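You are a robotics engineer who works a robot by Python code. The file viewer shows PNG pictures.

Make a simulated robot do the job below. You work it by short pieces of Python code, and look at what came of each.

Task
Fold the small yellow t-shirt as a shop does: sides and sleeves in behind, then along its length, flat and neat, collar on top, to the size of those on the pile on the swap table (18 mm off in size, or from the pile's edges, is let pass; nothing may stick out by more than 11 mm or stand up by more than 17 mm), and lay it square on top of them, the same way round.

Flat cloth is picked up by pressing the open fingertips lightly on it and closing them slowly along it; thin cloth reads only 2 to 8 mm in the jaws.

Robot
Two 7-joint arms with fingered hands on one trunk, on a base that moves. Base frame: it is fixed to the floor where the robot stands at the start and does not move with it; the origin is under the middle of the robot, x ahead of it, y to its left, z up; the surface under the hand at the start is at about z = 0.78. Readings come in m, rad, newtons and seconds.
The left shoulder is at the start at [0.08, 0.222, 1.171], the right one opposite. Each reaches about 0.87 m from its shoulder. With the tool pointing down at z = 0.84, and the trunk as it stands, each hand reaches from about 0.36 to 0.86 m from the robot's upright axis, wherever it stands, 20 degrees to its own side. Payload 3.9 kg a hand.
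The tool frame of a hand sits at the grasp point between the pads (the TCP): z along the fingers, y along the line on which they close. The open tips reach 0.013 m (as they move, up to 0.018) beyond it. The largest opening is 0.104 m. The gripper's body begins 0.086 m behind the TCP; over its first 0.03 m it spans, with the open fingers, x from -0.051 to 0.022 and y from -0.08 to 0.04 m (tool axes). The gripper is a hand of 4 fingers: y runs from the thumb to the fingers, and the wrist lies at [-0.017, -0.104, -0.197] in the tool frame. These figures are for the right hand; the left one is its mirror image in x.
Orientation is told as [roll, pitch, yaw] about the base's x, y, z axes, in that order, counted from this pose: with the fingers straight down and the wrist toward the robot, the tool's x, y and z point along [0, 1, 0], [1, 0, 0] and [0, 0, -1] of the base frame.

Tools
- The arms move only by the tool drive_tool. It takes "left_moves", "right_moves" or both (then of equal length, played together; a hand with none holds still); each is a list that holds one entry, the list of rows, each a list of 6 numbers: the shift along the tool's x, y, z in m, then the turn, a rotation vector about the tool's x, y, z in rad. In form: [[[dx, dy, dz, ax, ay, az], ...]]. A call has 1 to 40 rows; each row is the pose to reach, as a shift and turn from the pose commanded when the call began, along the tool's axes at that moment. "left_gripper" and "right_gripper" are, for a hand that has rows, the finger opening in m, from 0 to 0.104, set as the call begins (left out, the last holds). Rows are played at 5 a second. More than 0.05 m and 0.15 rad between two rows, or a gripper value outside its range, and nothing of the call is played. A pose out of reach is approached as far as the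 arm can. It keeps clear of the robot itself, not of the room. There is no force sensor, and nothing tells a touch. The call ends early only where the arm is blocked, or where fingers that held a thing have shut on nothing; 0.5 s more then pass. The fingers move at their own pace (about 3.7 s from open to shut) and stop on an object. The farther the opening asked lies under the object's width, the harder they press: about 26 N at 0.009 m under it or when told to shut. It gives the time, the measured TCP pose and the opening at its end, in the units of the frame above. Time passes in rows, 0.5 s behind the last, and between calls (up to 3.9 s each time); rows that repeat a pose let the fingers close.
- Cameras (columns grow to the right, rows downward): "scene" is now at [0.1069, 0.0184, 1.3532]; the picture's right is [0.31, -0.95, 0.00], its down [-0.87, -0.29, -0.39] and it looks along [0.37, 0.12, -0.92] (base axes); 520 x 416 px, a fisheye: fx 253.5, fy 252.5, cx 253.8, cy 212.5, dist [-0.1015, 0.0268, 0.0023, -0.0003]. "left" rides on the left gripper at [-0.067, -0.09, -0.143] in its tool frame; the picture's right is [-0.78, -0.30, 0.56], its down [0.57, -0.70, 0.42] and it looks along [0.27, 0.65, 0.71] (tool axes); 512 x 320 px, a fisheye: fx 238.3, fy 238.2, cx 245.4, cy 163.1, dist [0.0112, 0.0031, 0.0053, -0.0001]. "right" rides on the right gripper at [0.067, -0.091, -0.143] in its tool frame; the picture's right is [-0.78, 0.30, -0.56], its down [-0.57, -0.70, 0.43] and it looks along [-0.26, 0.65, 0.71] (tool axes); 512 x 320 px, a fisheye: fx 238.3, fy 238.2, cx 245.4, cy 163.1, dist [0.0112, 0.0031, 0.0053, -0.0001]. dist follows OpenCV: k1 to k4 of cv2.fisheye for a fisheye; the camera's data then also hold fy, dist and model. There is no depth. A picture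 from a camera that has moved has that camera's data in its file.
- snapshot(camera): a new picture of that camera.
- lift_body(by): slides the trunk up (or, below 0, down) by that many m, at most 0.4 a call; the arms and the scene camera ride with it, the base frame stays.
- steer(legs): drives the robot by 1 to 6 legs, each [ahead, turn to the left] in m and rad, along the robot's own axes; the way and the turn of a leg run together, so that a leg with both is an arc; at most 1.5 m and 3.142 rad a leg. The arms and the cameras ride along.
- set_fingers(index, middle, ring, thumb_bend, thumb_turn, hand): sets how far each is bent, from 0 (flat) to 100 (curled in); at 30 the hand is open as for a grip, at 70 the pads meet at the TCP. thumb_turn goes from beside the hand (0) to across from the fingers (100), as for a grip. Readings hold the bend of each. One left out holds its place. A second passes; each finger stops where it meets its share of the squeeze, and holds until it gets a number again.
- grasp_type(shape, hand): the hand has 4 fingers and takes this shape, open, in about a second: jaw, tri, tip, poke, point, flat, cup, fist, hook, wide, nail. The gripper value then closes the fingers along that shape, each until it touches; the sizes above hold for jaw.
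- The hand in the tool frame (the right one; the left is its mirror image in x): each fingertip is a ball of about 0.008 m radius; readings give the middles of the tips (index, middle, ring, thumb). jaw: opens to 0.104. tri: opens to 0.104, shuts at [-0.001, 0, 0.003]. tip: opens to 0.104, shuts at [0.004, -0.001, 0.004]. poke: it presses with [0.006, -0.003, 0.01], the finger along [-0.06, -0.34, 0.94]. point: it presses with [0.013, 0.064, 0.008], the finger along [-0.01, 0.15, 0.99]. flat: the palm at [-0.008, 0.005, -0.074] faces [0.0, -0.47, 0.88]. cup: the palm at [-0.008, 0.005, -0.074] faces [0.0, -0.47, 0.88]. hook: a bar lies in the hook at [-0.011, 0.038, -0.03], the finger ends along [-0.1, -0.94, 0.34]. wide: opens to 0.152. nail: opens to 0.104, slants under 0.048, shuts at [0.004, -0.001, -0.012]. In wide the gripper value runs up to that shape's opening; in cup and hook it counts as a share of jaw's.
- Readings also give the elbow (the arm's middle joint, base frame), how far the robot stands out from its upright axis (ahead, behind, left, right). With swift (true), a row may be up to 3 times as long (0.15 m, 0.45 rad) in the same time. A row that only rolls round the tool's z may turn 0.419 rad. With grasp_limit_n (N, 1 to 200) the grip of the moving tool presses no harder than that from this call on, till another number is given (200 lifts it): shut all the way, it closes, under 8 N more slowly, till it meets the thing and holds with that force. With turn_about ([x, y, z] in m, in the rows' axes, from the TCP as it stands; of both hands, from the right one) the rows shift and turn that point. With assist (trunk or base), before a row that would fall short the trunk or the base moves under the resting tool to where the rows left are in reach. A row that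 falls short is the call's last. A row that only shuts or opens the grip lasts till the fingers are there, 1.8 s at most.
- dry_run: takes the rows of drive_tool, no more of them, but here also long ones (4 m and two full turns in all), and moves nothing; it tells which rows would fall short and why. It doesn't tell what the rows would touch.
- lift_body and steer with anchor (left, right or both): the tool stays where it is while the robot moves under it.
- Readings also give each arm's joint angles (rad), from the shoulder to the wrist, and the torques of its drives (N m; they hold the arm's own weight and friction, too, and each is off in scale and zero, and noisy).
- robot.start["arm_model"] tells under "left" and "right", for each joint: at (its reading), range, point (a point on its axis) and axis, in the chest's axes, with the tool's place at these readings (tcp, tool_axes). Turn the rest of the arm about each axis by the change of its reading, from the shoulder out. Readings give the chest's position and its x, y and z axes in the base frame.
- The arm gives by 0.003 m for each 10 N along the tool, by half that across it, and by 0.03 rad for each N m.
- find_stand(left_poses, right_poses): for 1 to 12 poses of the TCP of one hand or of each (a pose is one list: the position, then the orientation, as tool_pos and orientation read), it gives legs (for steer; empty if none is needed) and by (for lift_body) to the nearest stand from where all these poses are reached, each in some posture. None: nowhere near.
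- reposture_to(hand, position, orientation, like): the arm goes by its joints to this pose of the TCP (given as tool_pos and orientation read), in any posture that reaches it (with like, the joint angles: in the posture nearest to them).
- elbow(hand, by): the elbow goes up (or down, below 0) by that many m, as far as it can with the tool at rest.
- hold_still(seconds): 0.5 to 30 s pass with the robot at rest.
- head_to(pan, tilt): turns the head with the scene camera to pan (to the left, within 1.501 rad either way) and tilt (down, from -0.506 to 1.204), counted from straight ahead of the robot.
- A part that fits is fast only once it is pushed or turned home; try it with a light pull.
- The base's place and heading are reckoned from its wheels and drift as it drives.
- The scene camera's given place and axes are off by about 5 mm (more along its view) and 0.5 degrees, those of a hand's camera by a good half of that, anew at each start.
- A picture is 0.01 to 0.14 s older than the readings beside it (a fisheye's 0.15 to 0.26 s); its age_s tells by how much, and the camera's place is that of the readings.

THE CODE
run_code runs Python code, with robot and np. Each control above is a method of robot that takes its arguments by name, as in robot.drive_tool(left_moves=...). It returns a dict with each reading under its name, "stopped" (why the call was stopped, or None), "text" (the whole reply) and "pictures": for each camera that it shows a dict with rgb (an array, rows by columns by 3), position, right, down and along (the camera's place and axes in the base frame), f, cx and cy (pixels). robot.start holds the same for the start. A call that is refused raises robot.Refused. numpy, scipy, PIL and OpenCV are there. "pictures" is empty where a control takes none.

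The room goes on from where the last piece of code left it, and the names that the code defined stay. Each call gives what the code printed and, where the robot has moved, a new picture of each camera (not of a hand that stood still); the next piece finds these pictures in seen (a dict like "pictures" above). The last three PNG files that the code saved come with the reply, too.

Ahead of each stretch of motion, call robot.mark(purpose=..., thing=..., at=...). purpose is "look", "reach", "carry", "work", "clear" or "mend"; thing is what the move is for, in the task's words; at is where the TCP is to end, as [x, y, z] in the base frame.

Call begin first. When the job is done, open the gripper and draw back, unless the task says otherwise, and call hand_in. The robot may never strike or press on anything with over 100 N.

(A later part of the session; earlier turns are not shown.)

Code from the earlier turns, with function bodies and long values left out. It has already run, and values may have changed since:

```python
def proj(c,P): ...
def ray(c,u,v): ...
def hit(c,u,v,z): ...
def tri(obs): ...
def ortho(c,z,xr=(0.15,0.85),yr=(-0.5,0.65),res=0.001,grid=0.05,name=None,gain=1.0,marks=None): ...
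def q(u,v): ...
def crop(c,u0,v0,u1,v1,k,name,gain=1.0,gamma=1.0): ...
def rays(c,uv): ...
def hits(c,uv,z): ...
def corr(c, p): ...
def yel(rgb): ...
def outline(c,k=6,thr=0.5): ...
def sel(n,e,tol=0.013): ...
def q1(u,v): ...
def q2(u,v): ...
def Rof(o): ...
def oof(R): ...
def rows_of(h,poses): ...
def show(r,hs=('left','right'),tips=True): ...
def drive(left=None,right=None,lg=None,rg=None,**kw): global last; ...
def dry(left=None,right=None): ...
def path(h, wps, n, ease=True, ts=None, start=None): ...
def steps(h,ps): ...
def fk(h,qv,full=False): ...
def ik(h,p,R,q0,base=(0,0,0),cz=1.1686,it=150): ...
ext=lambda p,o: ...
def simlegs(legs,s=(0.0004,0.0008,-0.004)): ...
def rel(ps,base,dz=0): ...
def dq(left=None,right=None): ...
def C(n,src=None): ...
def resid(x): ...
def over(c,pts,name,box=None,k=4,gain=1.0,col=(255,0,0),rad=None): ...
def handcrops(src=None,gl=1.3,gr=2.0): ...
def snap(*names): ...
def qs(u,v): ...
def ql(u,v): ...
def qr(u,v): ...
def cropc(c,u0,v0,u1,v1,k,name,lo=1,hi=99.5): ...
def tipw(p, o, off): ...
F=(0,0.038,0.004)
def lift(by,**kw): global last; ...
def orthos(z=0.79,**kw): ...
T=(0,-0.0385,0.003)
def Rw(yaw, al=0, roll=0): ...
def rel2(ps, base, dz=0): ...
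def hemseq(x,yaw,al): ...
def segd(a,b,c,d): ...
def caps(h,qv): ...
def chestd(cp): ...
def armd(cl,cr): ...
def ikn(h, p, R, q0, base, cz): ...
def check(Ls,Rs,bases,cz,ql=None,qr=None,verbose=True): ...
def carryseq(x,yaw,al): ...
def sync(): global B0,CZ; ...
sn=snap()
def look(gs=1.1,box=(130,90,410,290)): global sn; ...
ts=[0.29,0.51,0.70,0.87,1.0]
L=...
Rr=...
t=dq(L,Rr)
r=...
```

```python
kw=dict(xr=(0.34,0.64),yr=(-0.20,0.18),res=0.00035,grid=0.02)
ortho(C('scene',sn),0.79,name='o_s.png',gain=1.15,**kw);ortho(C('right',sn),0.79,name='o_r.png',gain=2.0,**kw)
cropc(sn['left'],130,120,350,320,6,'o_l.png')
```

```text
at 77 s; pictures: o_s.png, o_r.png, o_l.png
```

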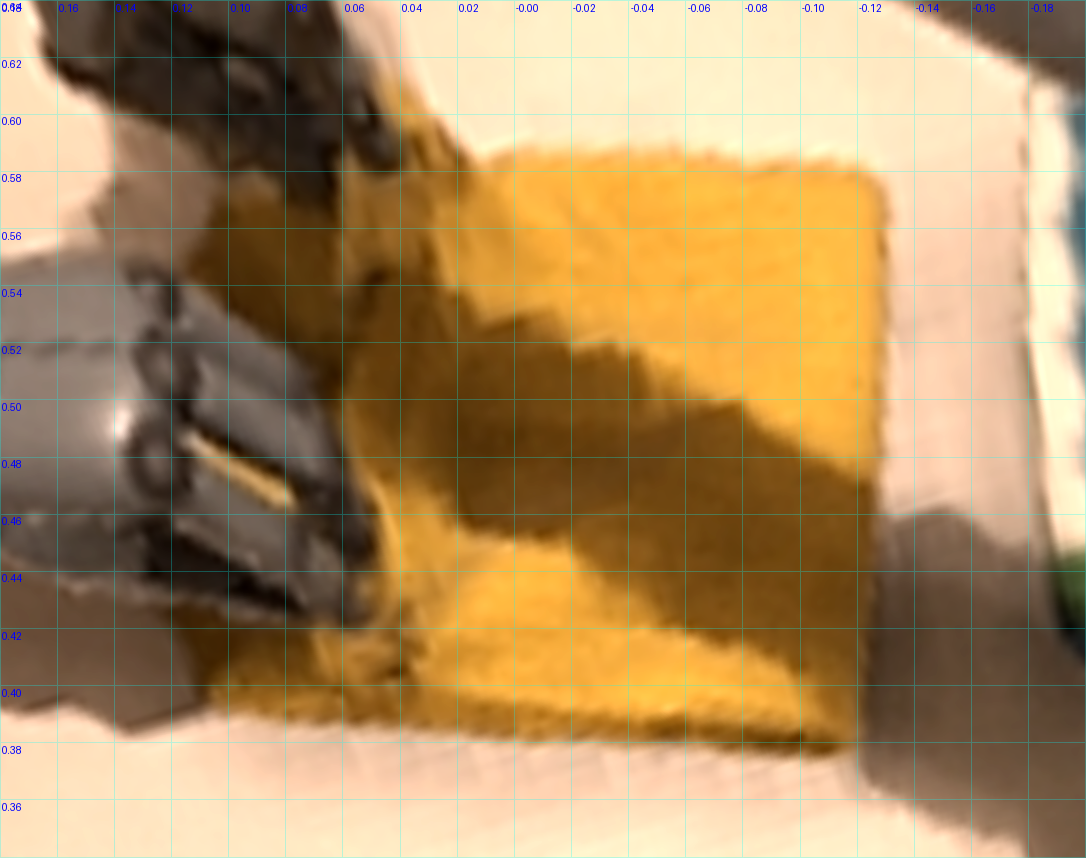

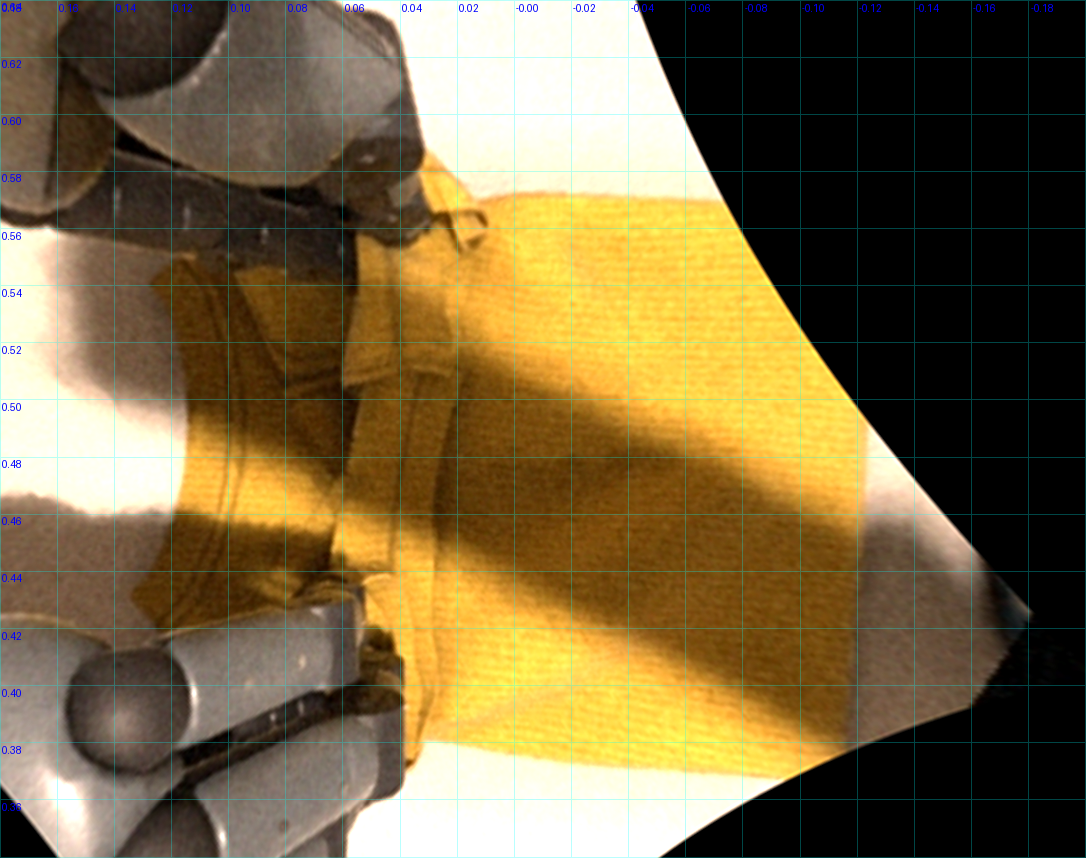

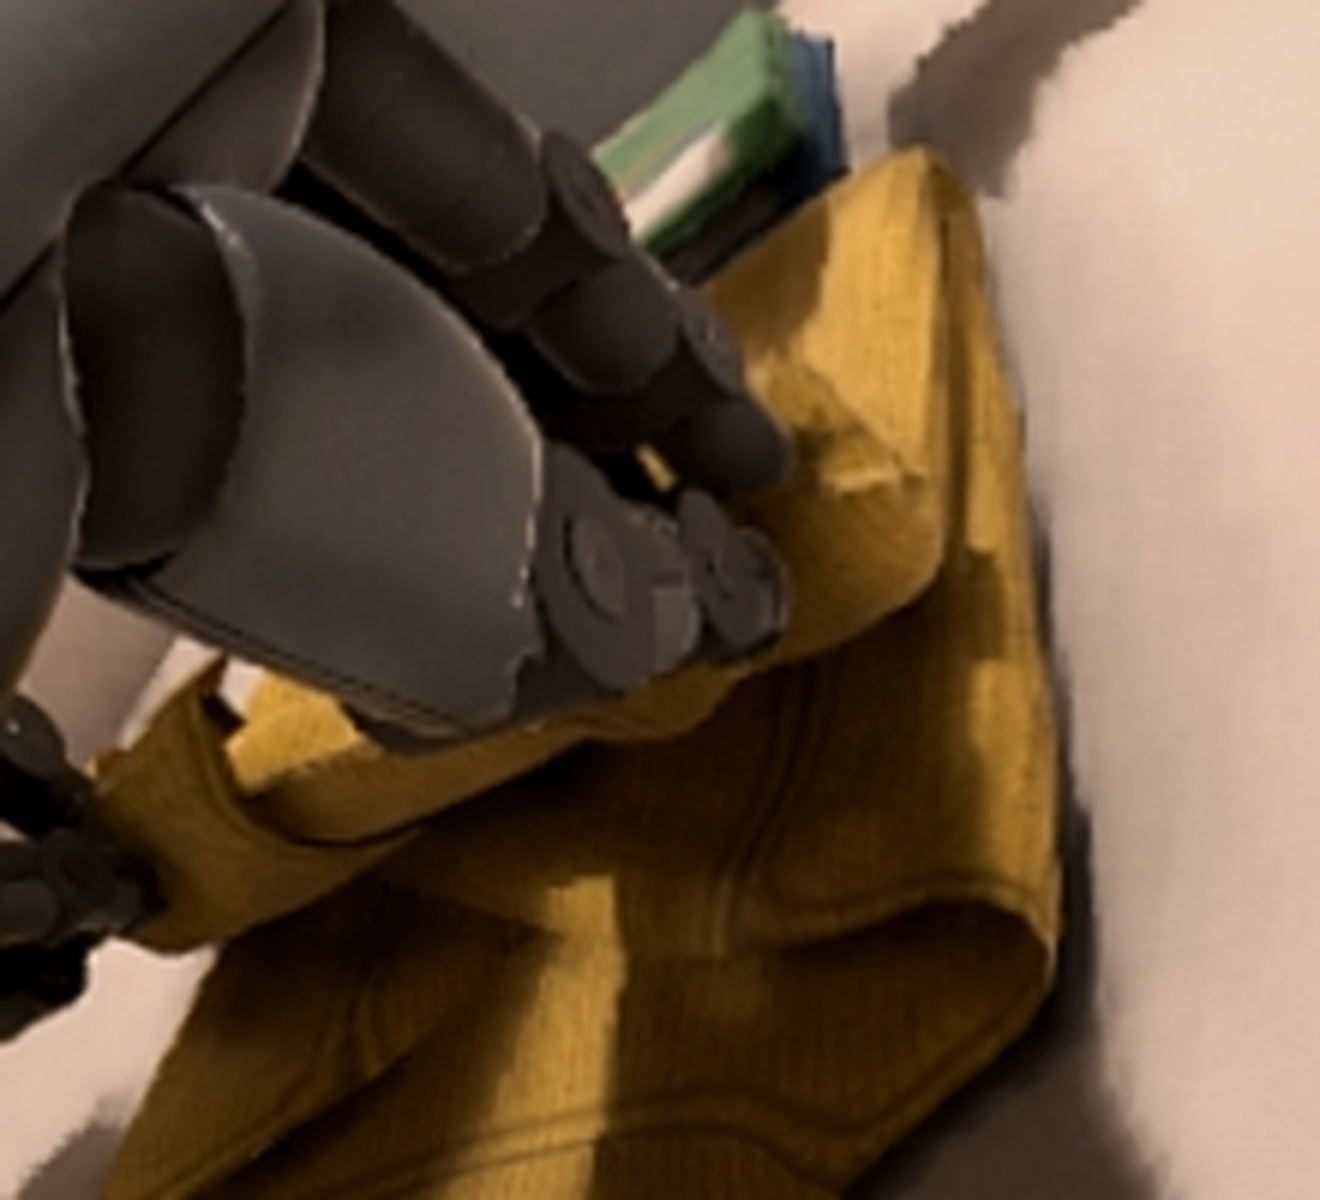

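```python
L=path('left',[((0.405,0.068,0.825),(0,-34,-90))],3,ease=False)
Rr=path('right',[((0.545,0.066,0.828),(0,26,90))],3,ease=False)
L2=path('left',[((0.405,0.083,0.829),(0,-24,-90))],5,ease=False,start=L[-1])
R2=path('right',[((0.545,0.081,0.832),(0,18,90))],5,ease=False,start=Rr[-1])
t=dq(L+L2,Rr+R2); print(t)
if t.startswith('every'):
    r=drive(L,Rr)
    robot.mark(purpose='clear',thing='let go of the hem',at=[0.545,0.081,0.832])
    r=drive(L2,R2,lg=0.045,rg=0.045); show(r)
    look()
    ortho(C('scene',sn),0.80,name='c1.png',gain=1.25,**kw);
```

```text
every row is in reach
t 79.8 stopped None
left [0.4046 0.0829 0.8284] [ -0.3 -24.  -89.8] err mm [-0.4 -0.1 -0.6] rot [-0.     0.005  0.001] open 0.0436 bend [52.0, 53.0, 53.0, 53.0, 100.0]
   tips [[0.3942, 0.0548, 0.8369], [0.4154, 0.0532, 0.8368], [0.4367, 0.0551, 0.8407], [0.4046, 0.1102, 0.8128]]
   tq [8.12, 8.92, 5.51, 4.53, 0.82, 0.32, -0.06] q [-0.084, 0.815, -0.019, 2.004, 1.841, -1.415, -1.239]
right [0.5451 0.0805 0.8315] [ 0.1 18.3 90. ] err mm [ 0.1 -0.5 -0.5] rot [-0.006  0.002 -0.   ] open 0.0452 bend [53.0, 53.0, 53.0, 52.0, 100.0]
   tips [[0.5355, 0.1086, 0.8189], [0.5556, 0.1075, 0.8184], [0.5775, 0.109, 0.822], [0.5453, 0.0502, 0.8386]]
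   tq [17.14, 3.98, 6.16, -0.25, -0.54, 0.23, 0.06] q [1.499, -0.038, -1.459, 0.85, 1.689, -1.052, -0.449]
at 80 s; pictures: scene, right, left, c2.png, c3.png, c1.png
```

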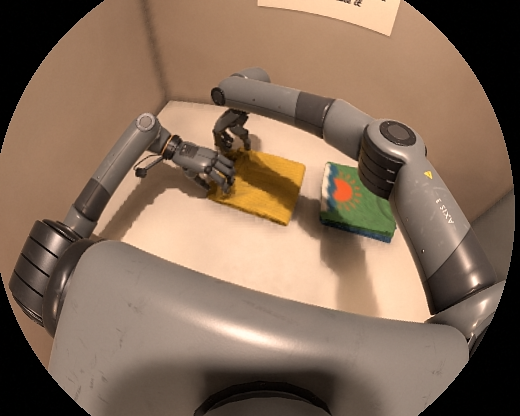

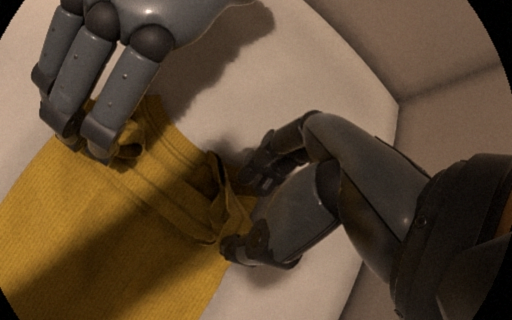

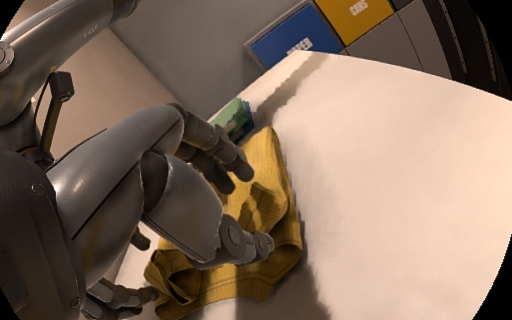

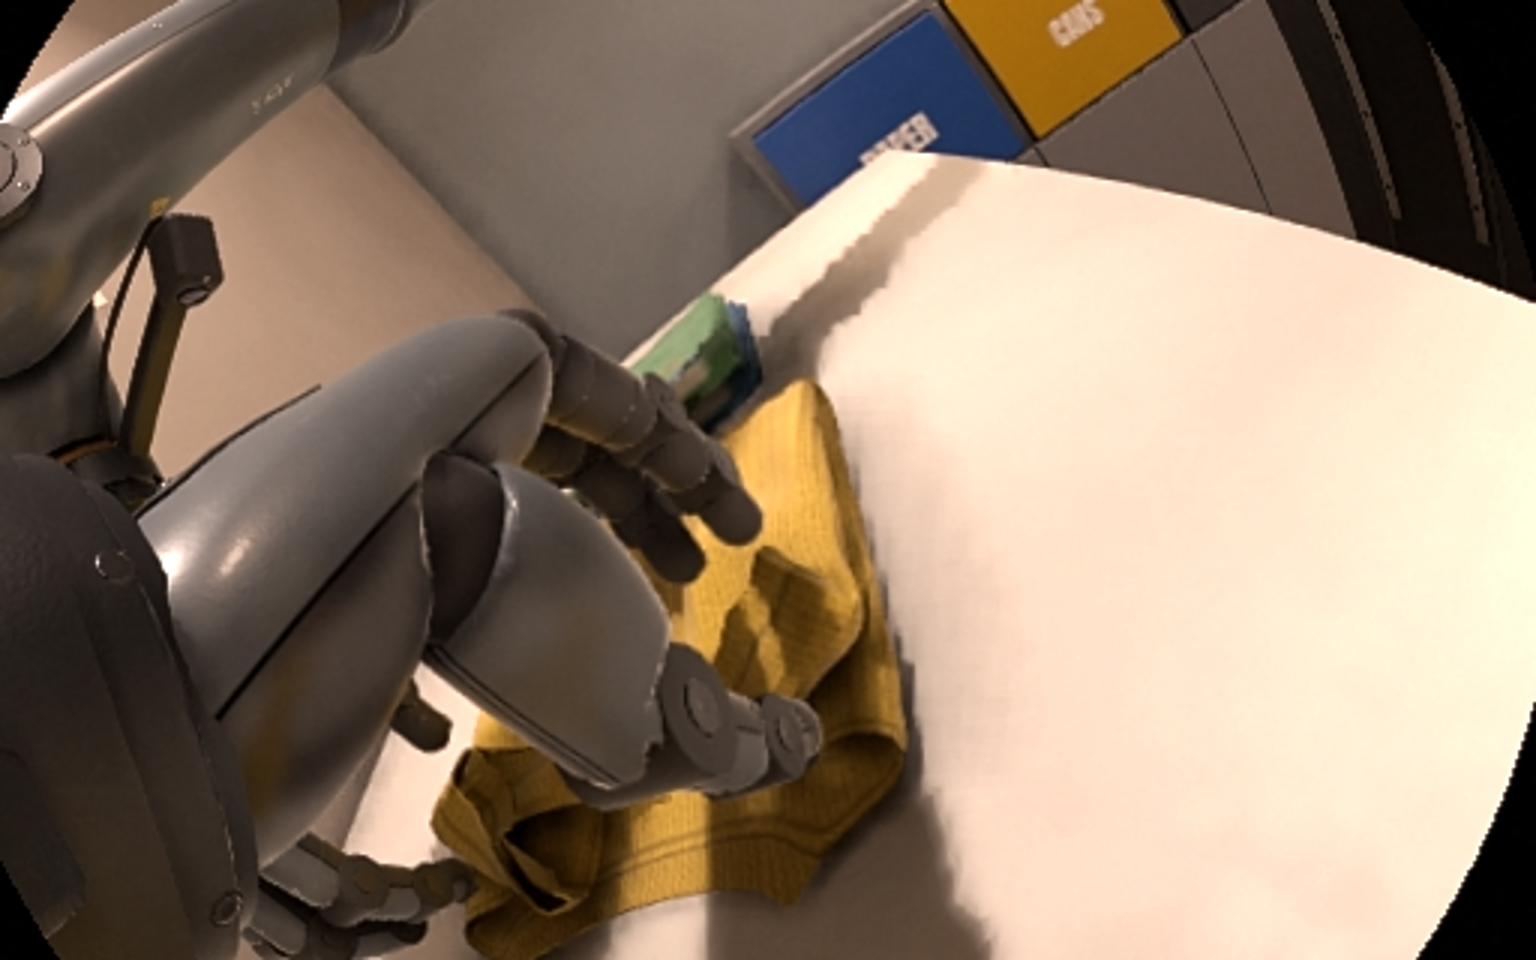

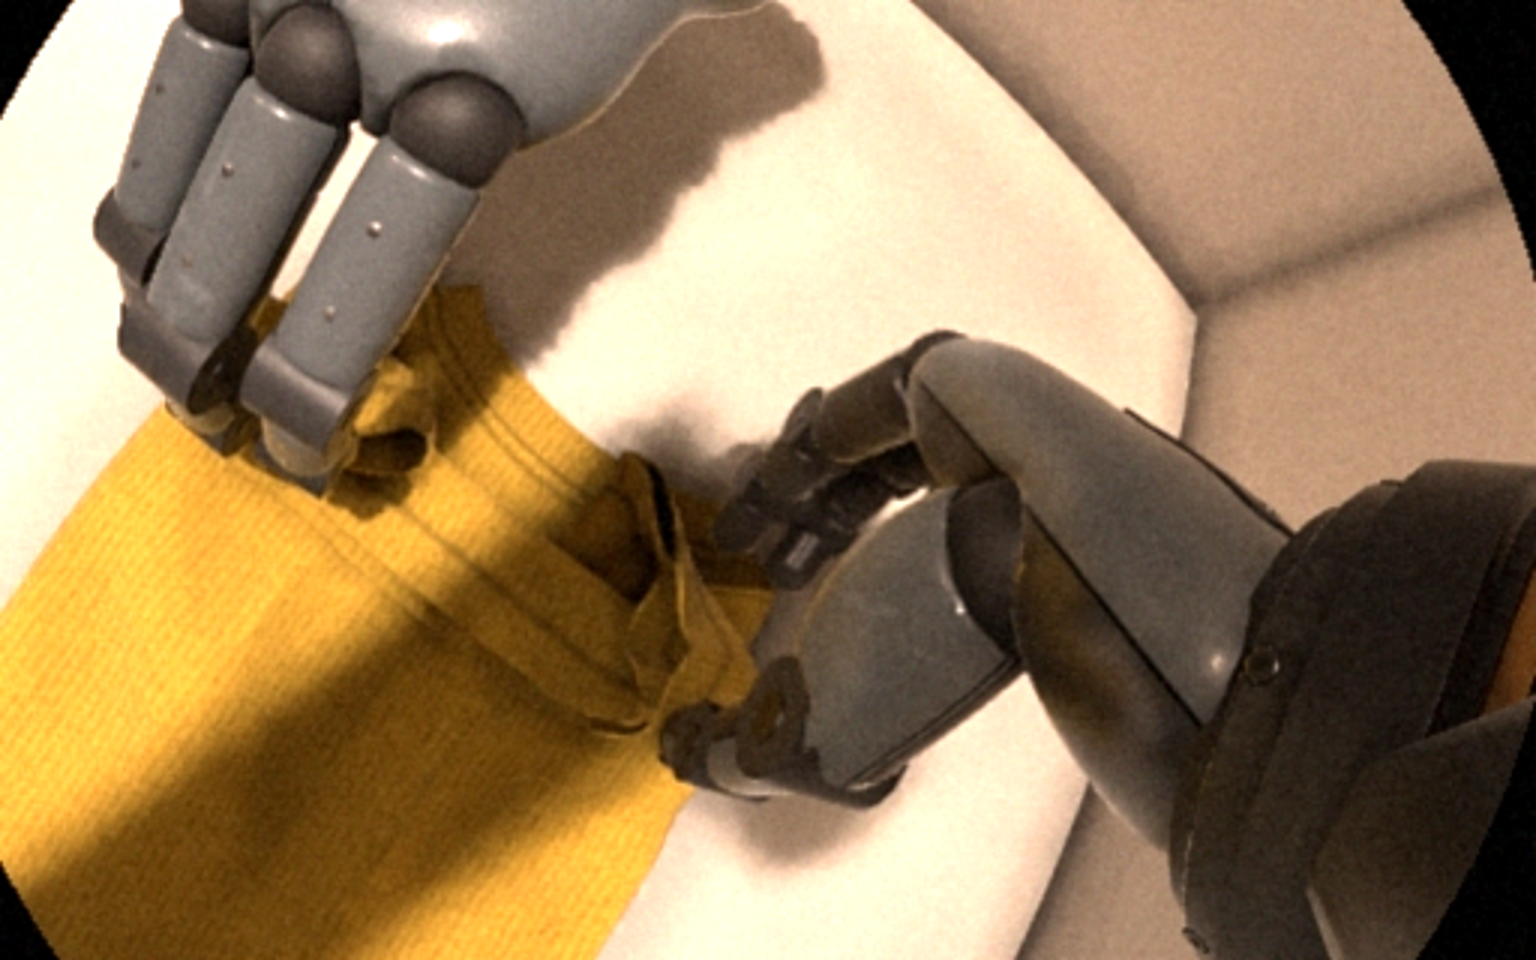

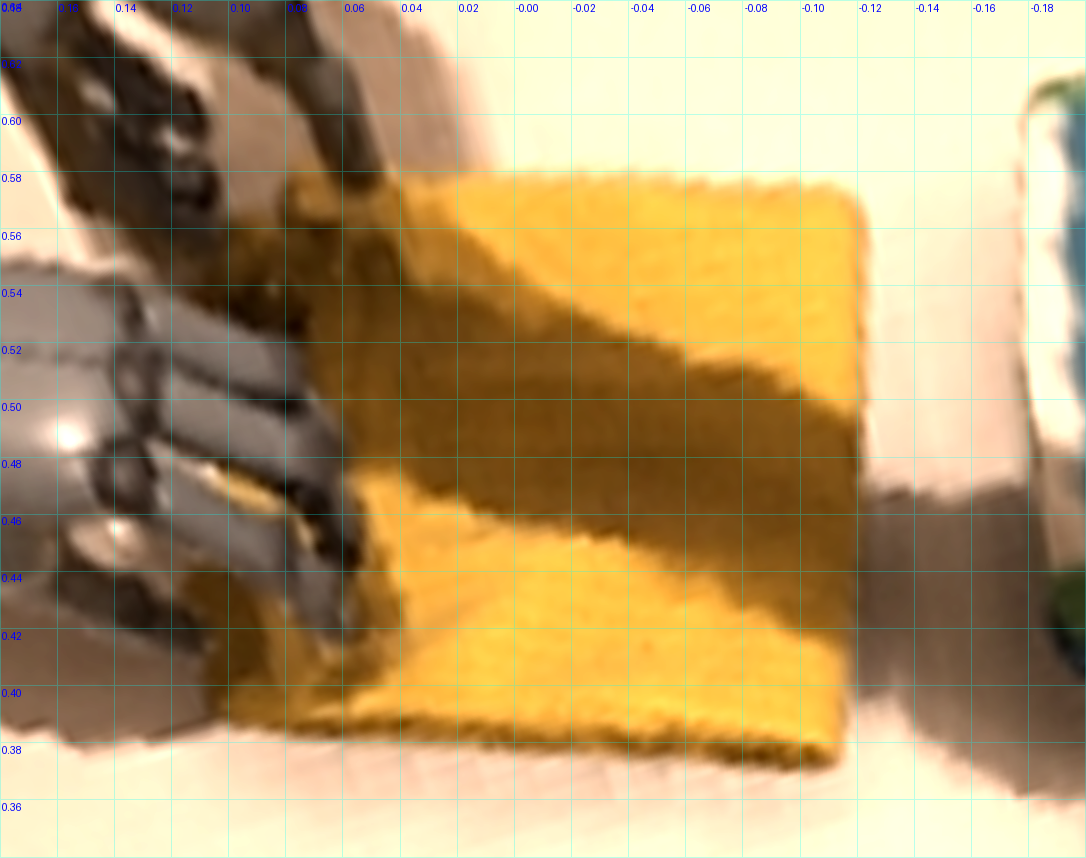

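```python
cl,cs_,cr=C('left',sn),C('scene',sn),C('right',sn)
print('flap tip',tri([(cr,*q(632,457)),(cl,*q(562,908))]))
print('flap crest',tri([(cr,*q(640,598)),(cl,*q(603,880))]))
print('far neck/near neck',tri([(cr,*q(483,287)),(cl,*q(793,905))]))
kw2=dict(xr=(0.35,0.60),yr=(-0.06,0.16),res=0.00025,grid=0.01)
ortho(cs_,0.805,name='o_s.png',gain=1.7,**kw2);ortho(cr,0.805,name='o_r.png',gain=2.3,**kw2);ortho(cl,0.805,name='o_l.png',gain=1.5,**kw2);
print(cl['position'],cr['position'],cs_['position'])
```

```text
flap tip (array([0.49996122, 0.11422932, 0.79878707]), [array([-1.8,  0.3]), array([-1.3,  1. ])])
flap crest (array([0.52667216, 0.08289   , 0.76684946]), [array([-7.9,  1. ]), array([-5.5,  4.2])])
far neck/near neck (array([0.42853857, 0.13507582, 0.78597296]), [array([-3.6,  0.1]), array([-3.1,  3.5])])
[0.33877283 0.2213128  0.92033227] [0.47672508 0.0386418  0.99677727] [ 0.10897168 -0.1067267   1.35978783]
at 80 s; pictures: o_s.png, o_r.png, o_l.png
```

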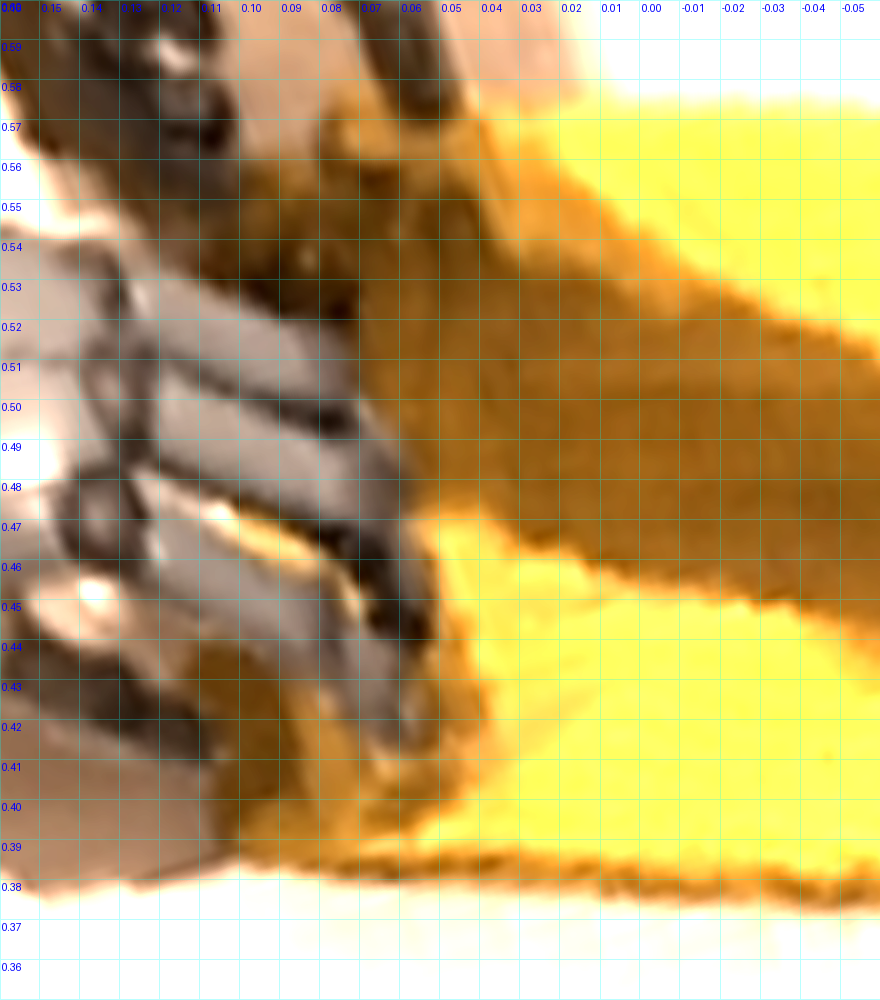

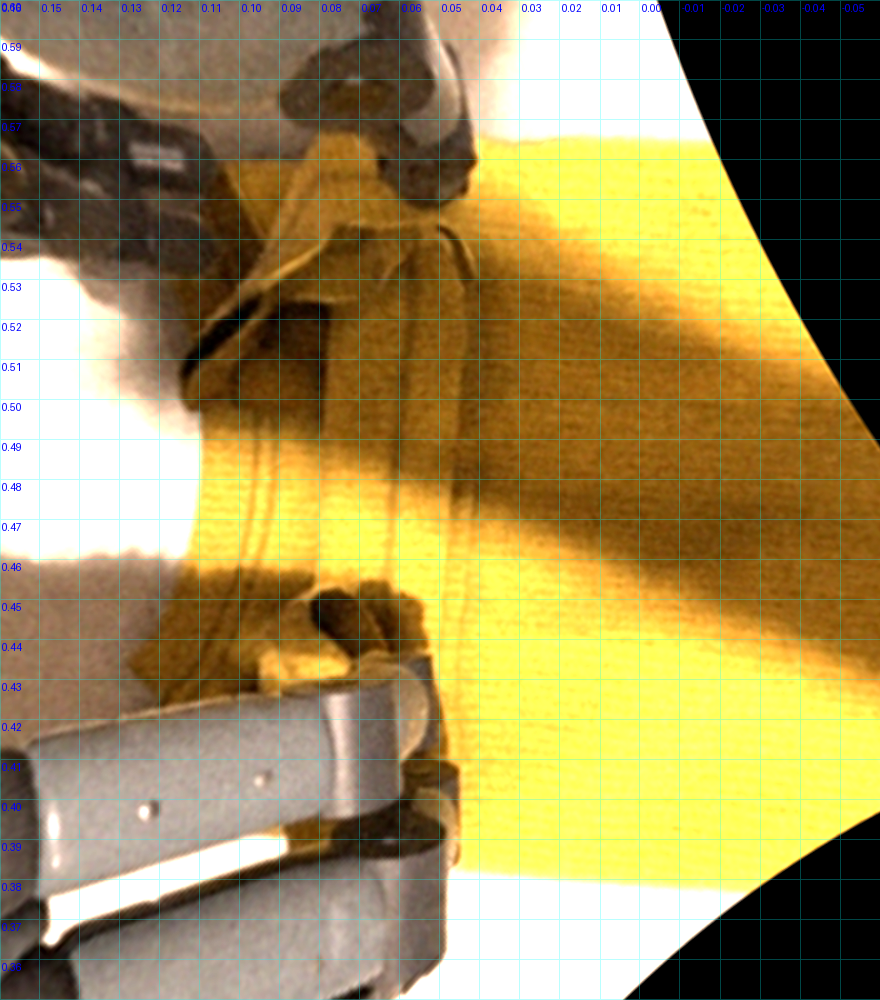

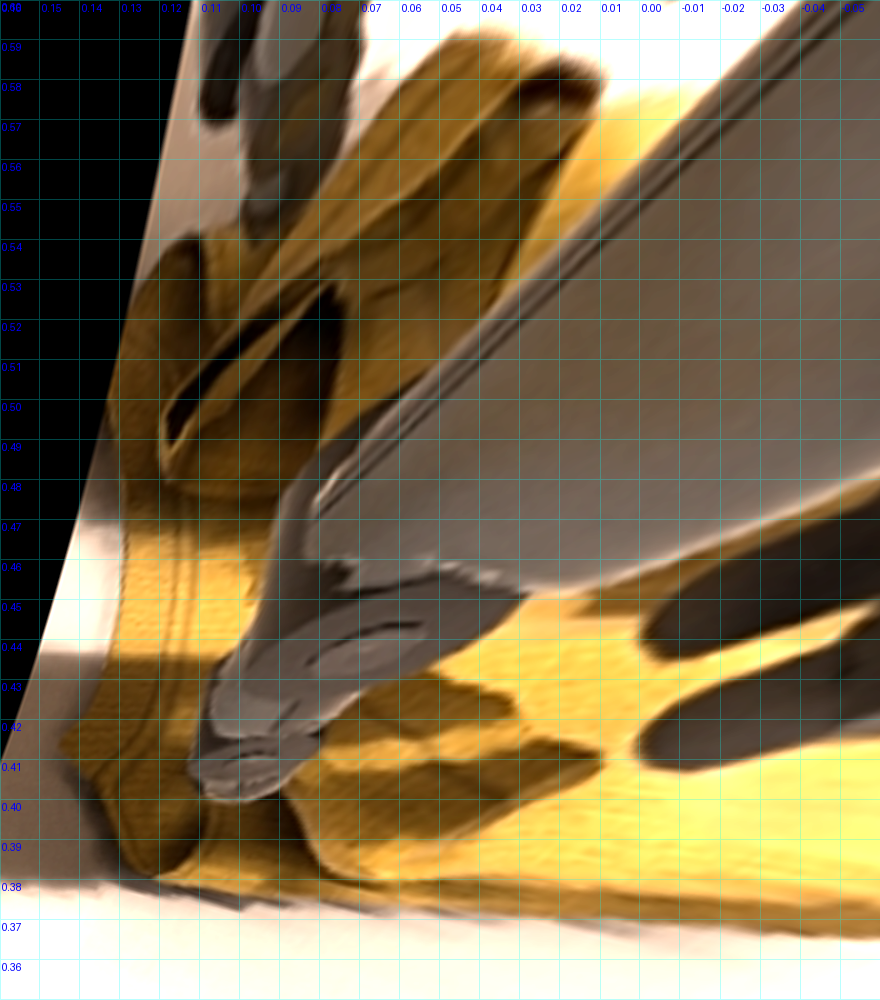

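```python
robot.mark(purpose='work',thing='smooth the turned-back hem of the yellow t-shirt',at=[0.535,0.135,0.82])
ts=[0.27,0.46,0.72,1.0]
L=path('left',[tipw((0.407,0.020,0.836),(0,-5,-90),F),tipw((0.407,0.020,0.814),(0,10,-90),F),tipw((0.407,0.058,0.811),(0,10,-90),F),tipw((0.407,0.098,0.809),(0,10,-90),F)],18,ts=ts,ease=False)
Rr=path('right',[tipw((0.538,0.022,0.838),(0,3,90),T),tipw((0.535,0.022,0.817),(0,-10,90),T),tipw((0.535,0.058,0.814),(0,-10,90),T),tipw((0.535,0.098,0.812),(0,-10,90),T)],18,ts=ts,ease=False)
L+=path('left',[tipw((0.407,0.106,0.85),(0,4,-90),F)],3,start=L[-1]); Rr+=path('right',[tipw((0.535,0.104,0.853),(0,-6,90),T)],3,start=Rr[-1])
t=dq(L,Rr); print(steps('left',L),steps('right',Rr),t)
if t.startswith('every'):
    r=drive(L,Rr,lg=0.06,rg=0.06); show(r)
    look()
    ortho(C('scene',sn),0.80,name='c1.png',gain=1.25,**kw);
```

```text
(np.float64(0.0169), 0.096) (np.float64(0.0172), 0.084) every row is in reach
t 84.9 stopped None
left [0.4067 0.1438 0.8559] [  0.2   4.2 -90. ] err mm [-0.3  0.2 -0.7] rot [ 0.003 -0.003 -0.   ] open 0.0606 bend [47.0, 47.0, 47.0, 47.0, 99.0]
   tips [[0.3972, 0.108, 0.8488], [0.4185, 0.1059, 0.8494], [0.4392, 0.1061, 0.8528], [0.4061, 0.1832, 0.8558]]
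   tq [9.63, 10.63, 5.89, 3.18, -0.39, 0.33, -0.01] q [-0.016, 1.079, -0.075, 2.192, 1.585, -1.452, -0.97]
right [0.535  0.142  0.8598] [ 0.1 -5.7 89.9] err mm [ 0.   0.  -0.2] rot [-0.006  0.002 -0.002] open 0.0584 bend [47.0, 47.0, 47.0, 48.0, 100.0]
   tips [[0.526, 0.1792, 0.8589], [0.5458, 0.1798, 0.8594], [0.5683, 0.1791, 0.8626], [0.535, 0.1031, 0.853]]
   tq [17.85, 2.91, 7.18, 1.11, -0.48, 0.55, 0.19] q [1.379, 0.089, -1.325, 1.073, 1.691, -0.75, -0.485]
at 85 s; pictures: scene, right, left, c2.png, c3.png, c1.png
```

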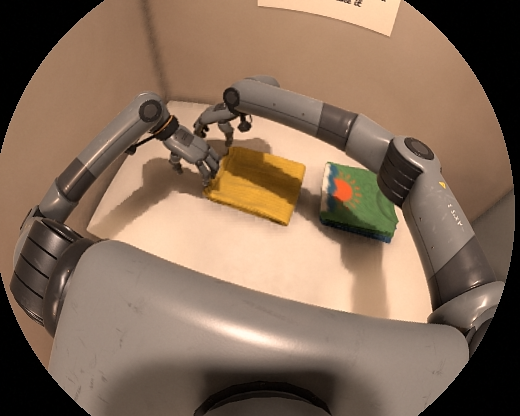

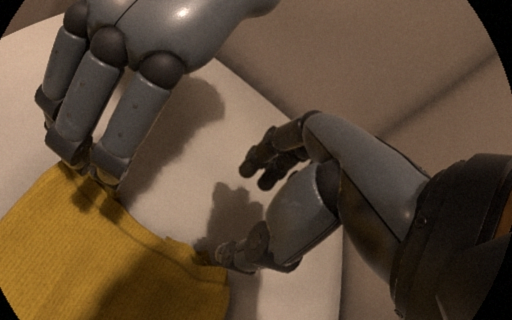

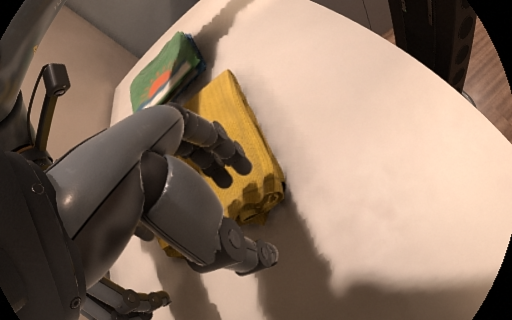

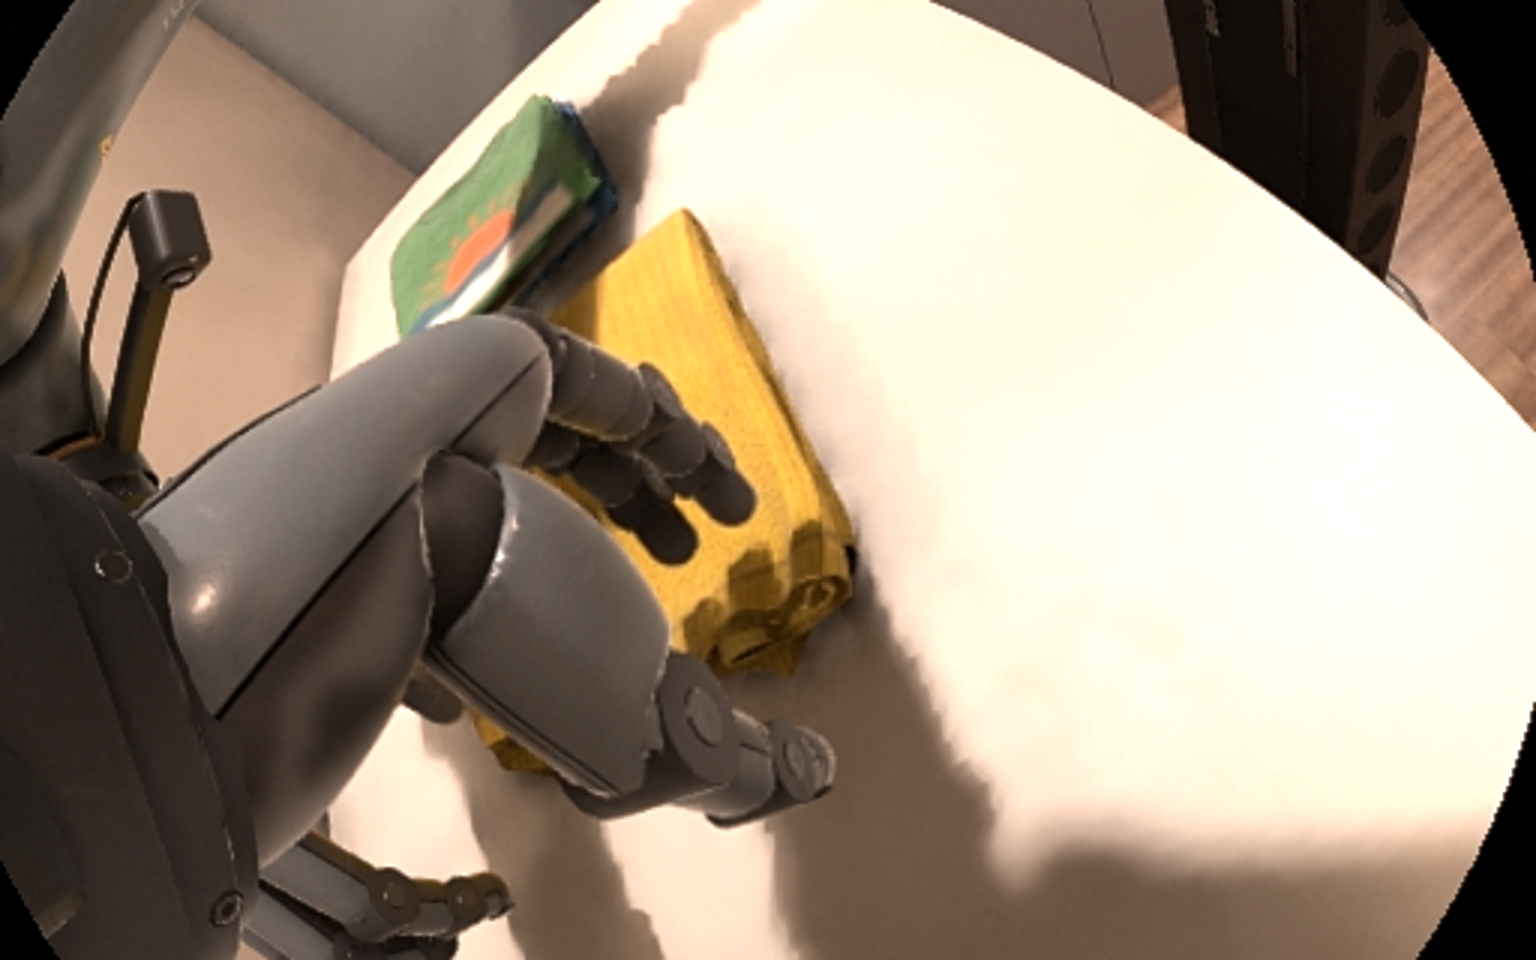

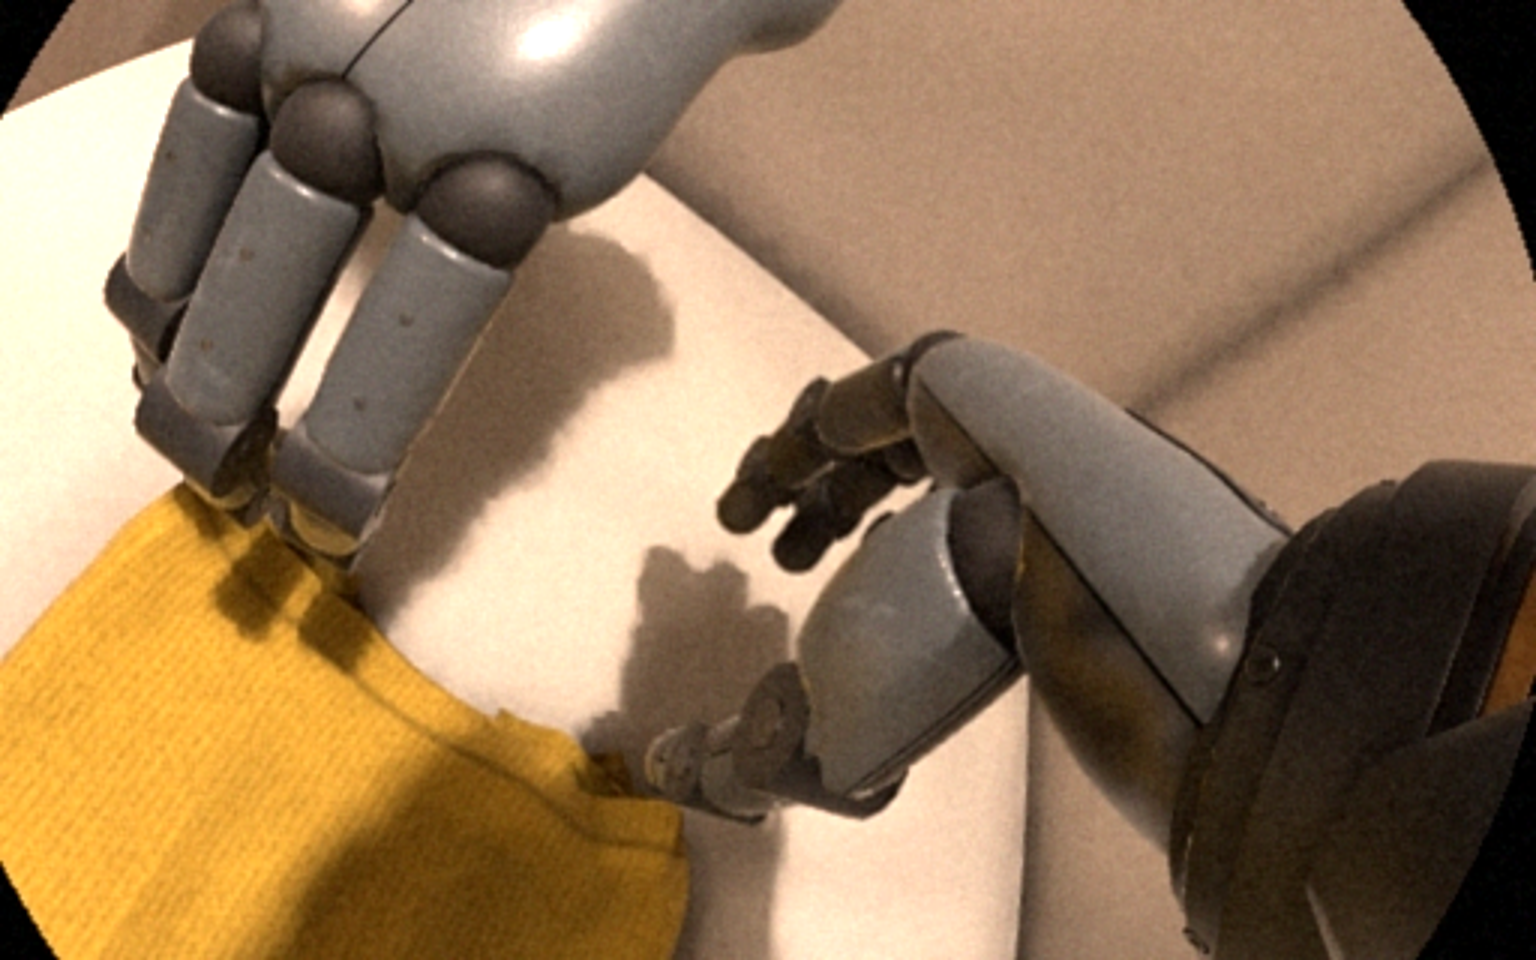

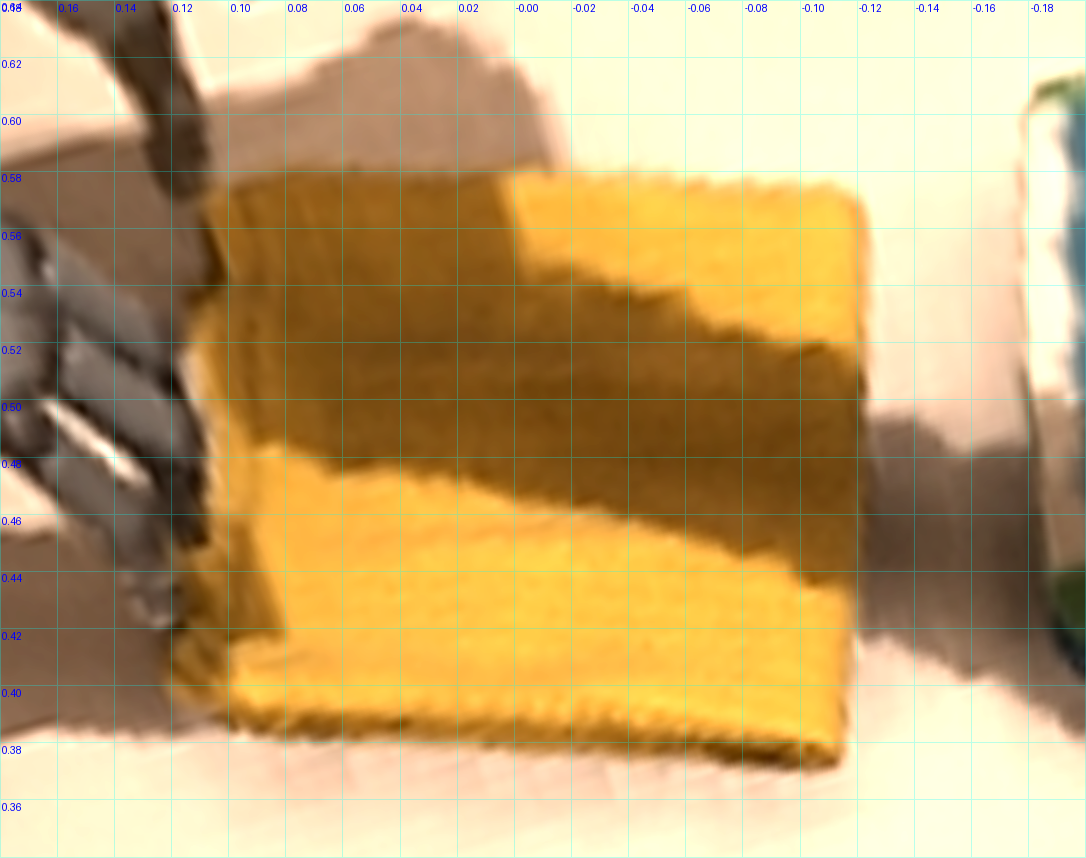

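```python
cl,cs_,cr=C('left',sn),C('scene',sn),C('right',sn)
print(cl['position'],cr['position'],cs_['position'])
kw2=dict(xr=(0.35,0.61),yr=(-0.14,0.16),res=0.00027,grid=0.01)
ortho(cr,0.80,name='o_r.png',gain=1.9,**kw2);ortho(cl,0.80,name='o_l.png',gain=1.2,**kw2);
cropc(sn['left'],200,150,310,250,10,'c1.png')
```

```text
[0.33989122 0.22211616 1.0020841 ] [0.46662157 0.03614408 0.99374084] [ 0.10897184 -0.10712767  1.36008743]
at 85 s; pictures: o_r.png, o_l.png, c1.png
```

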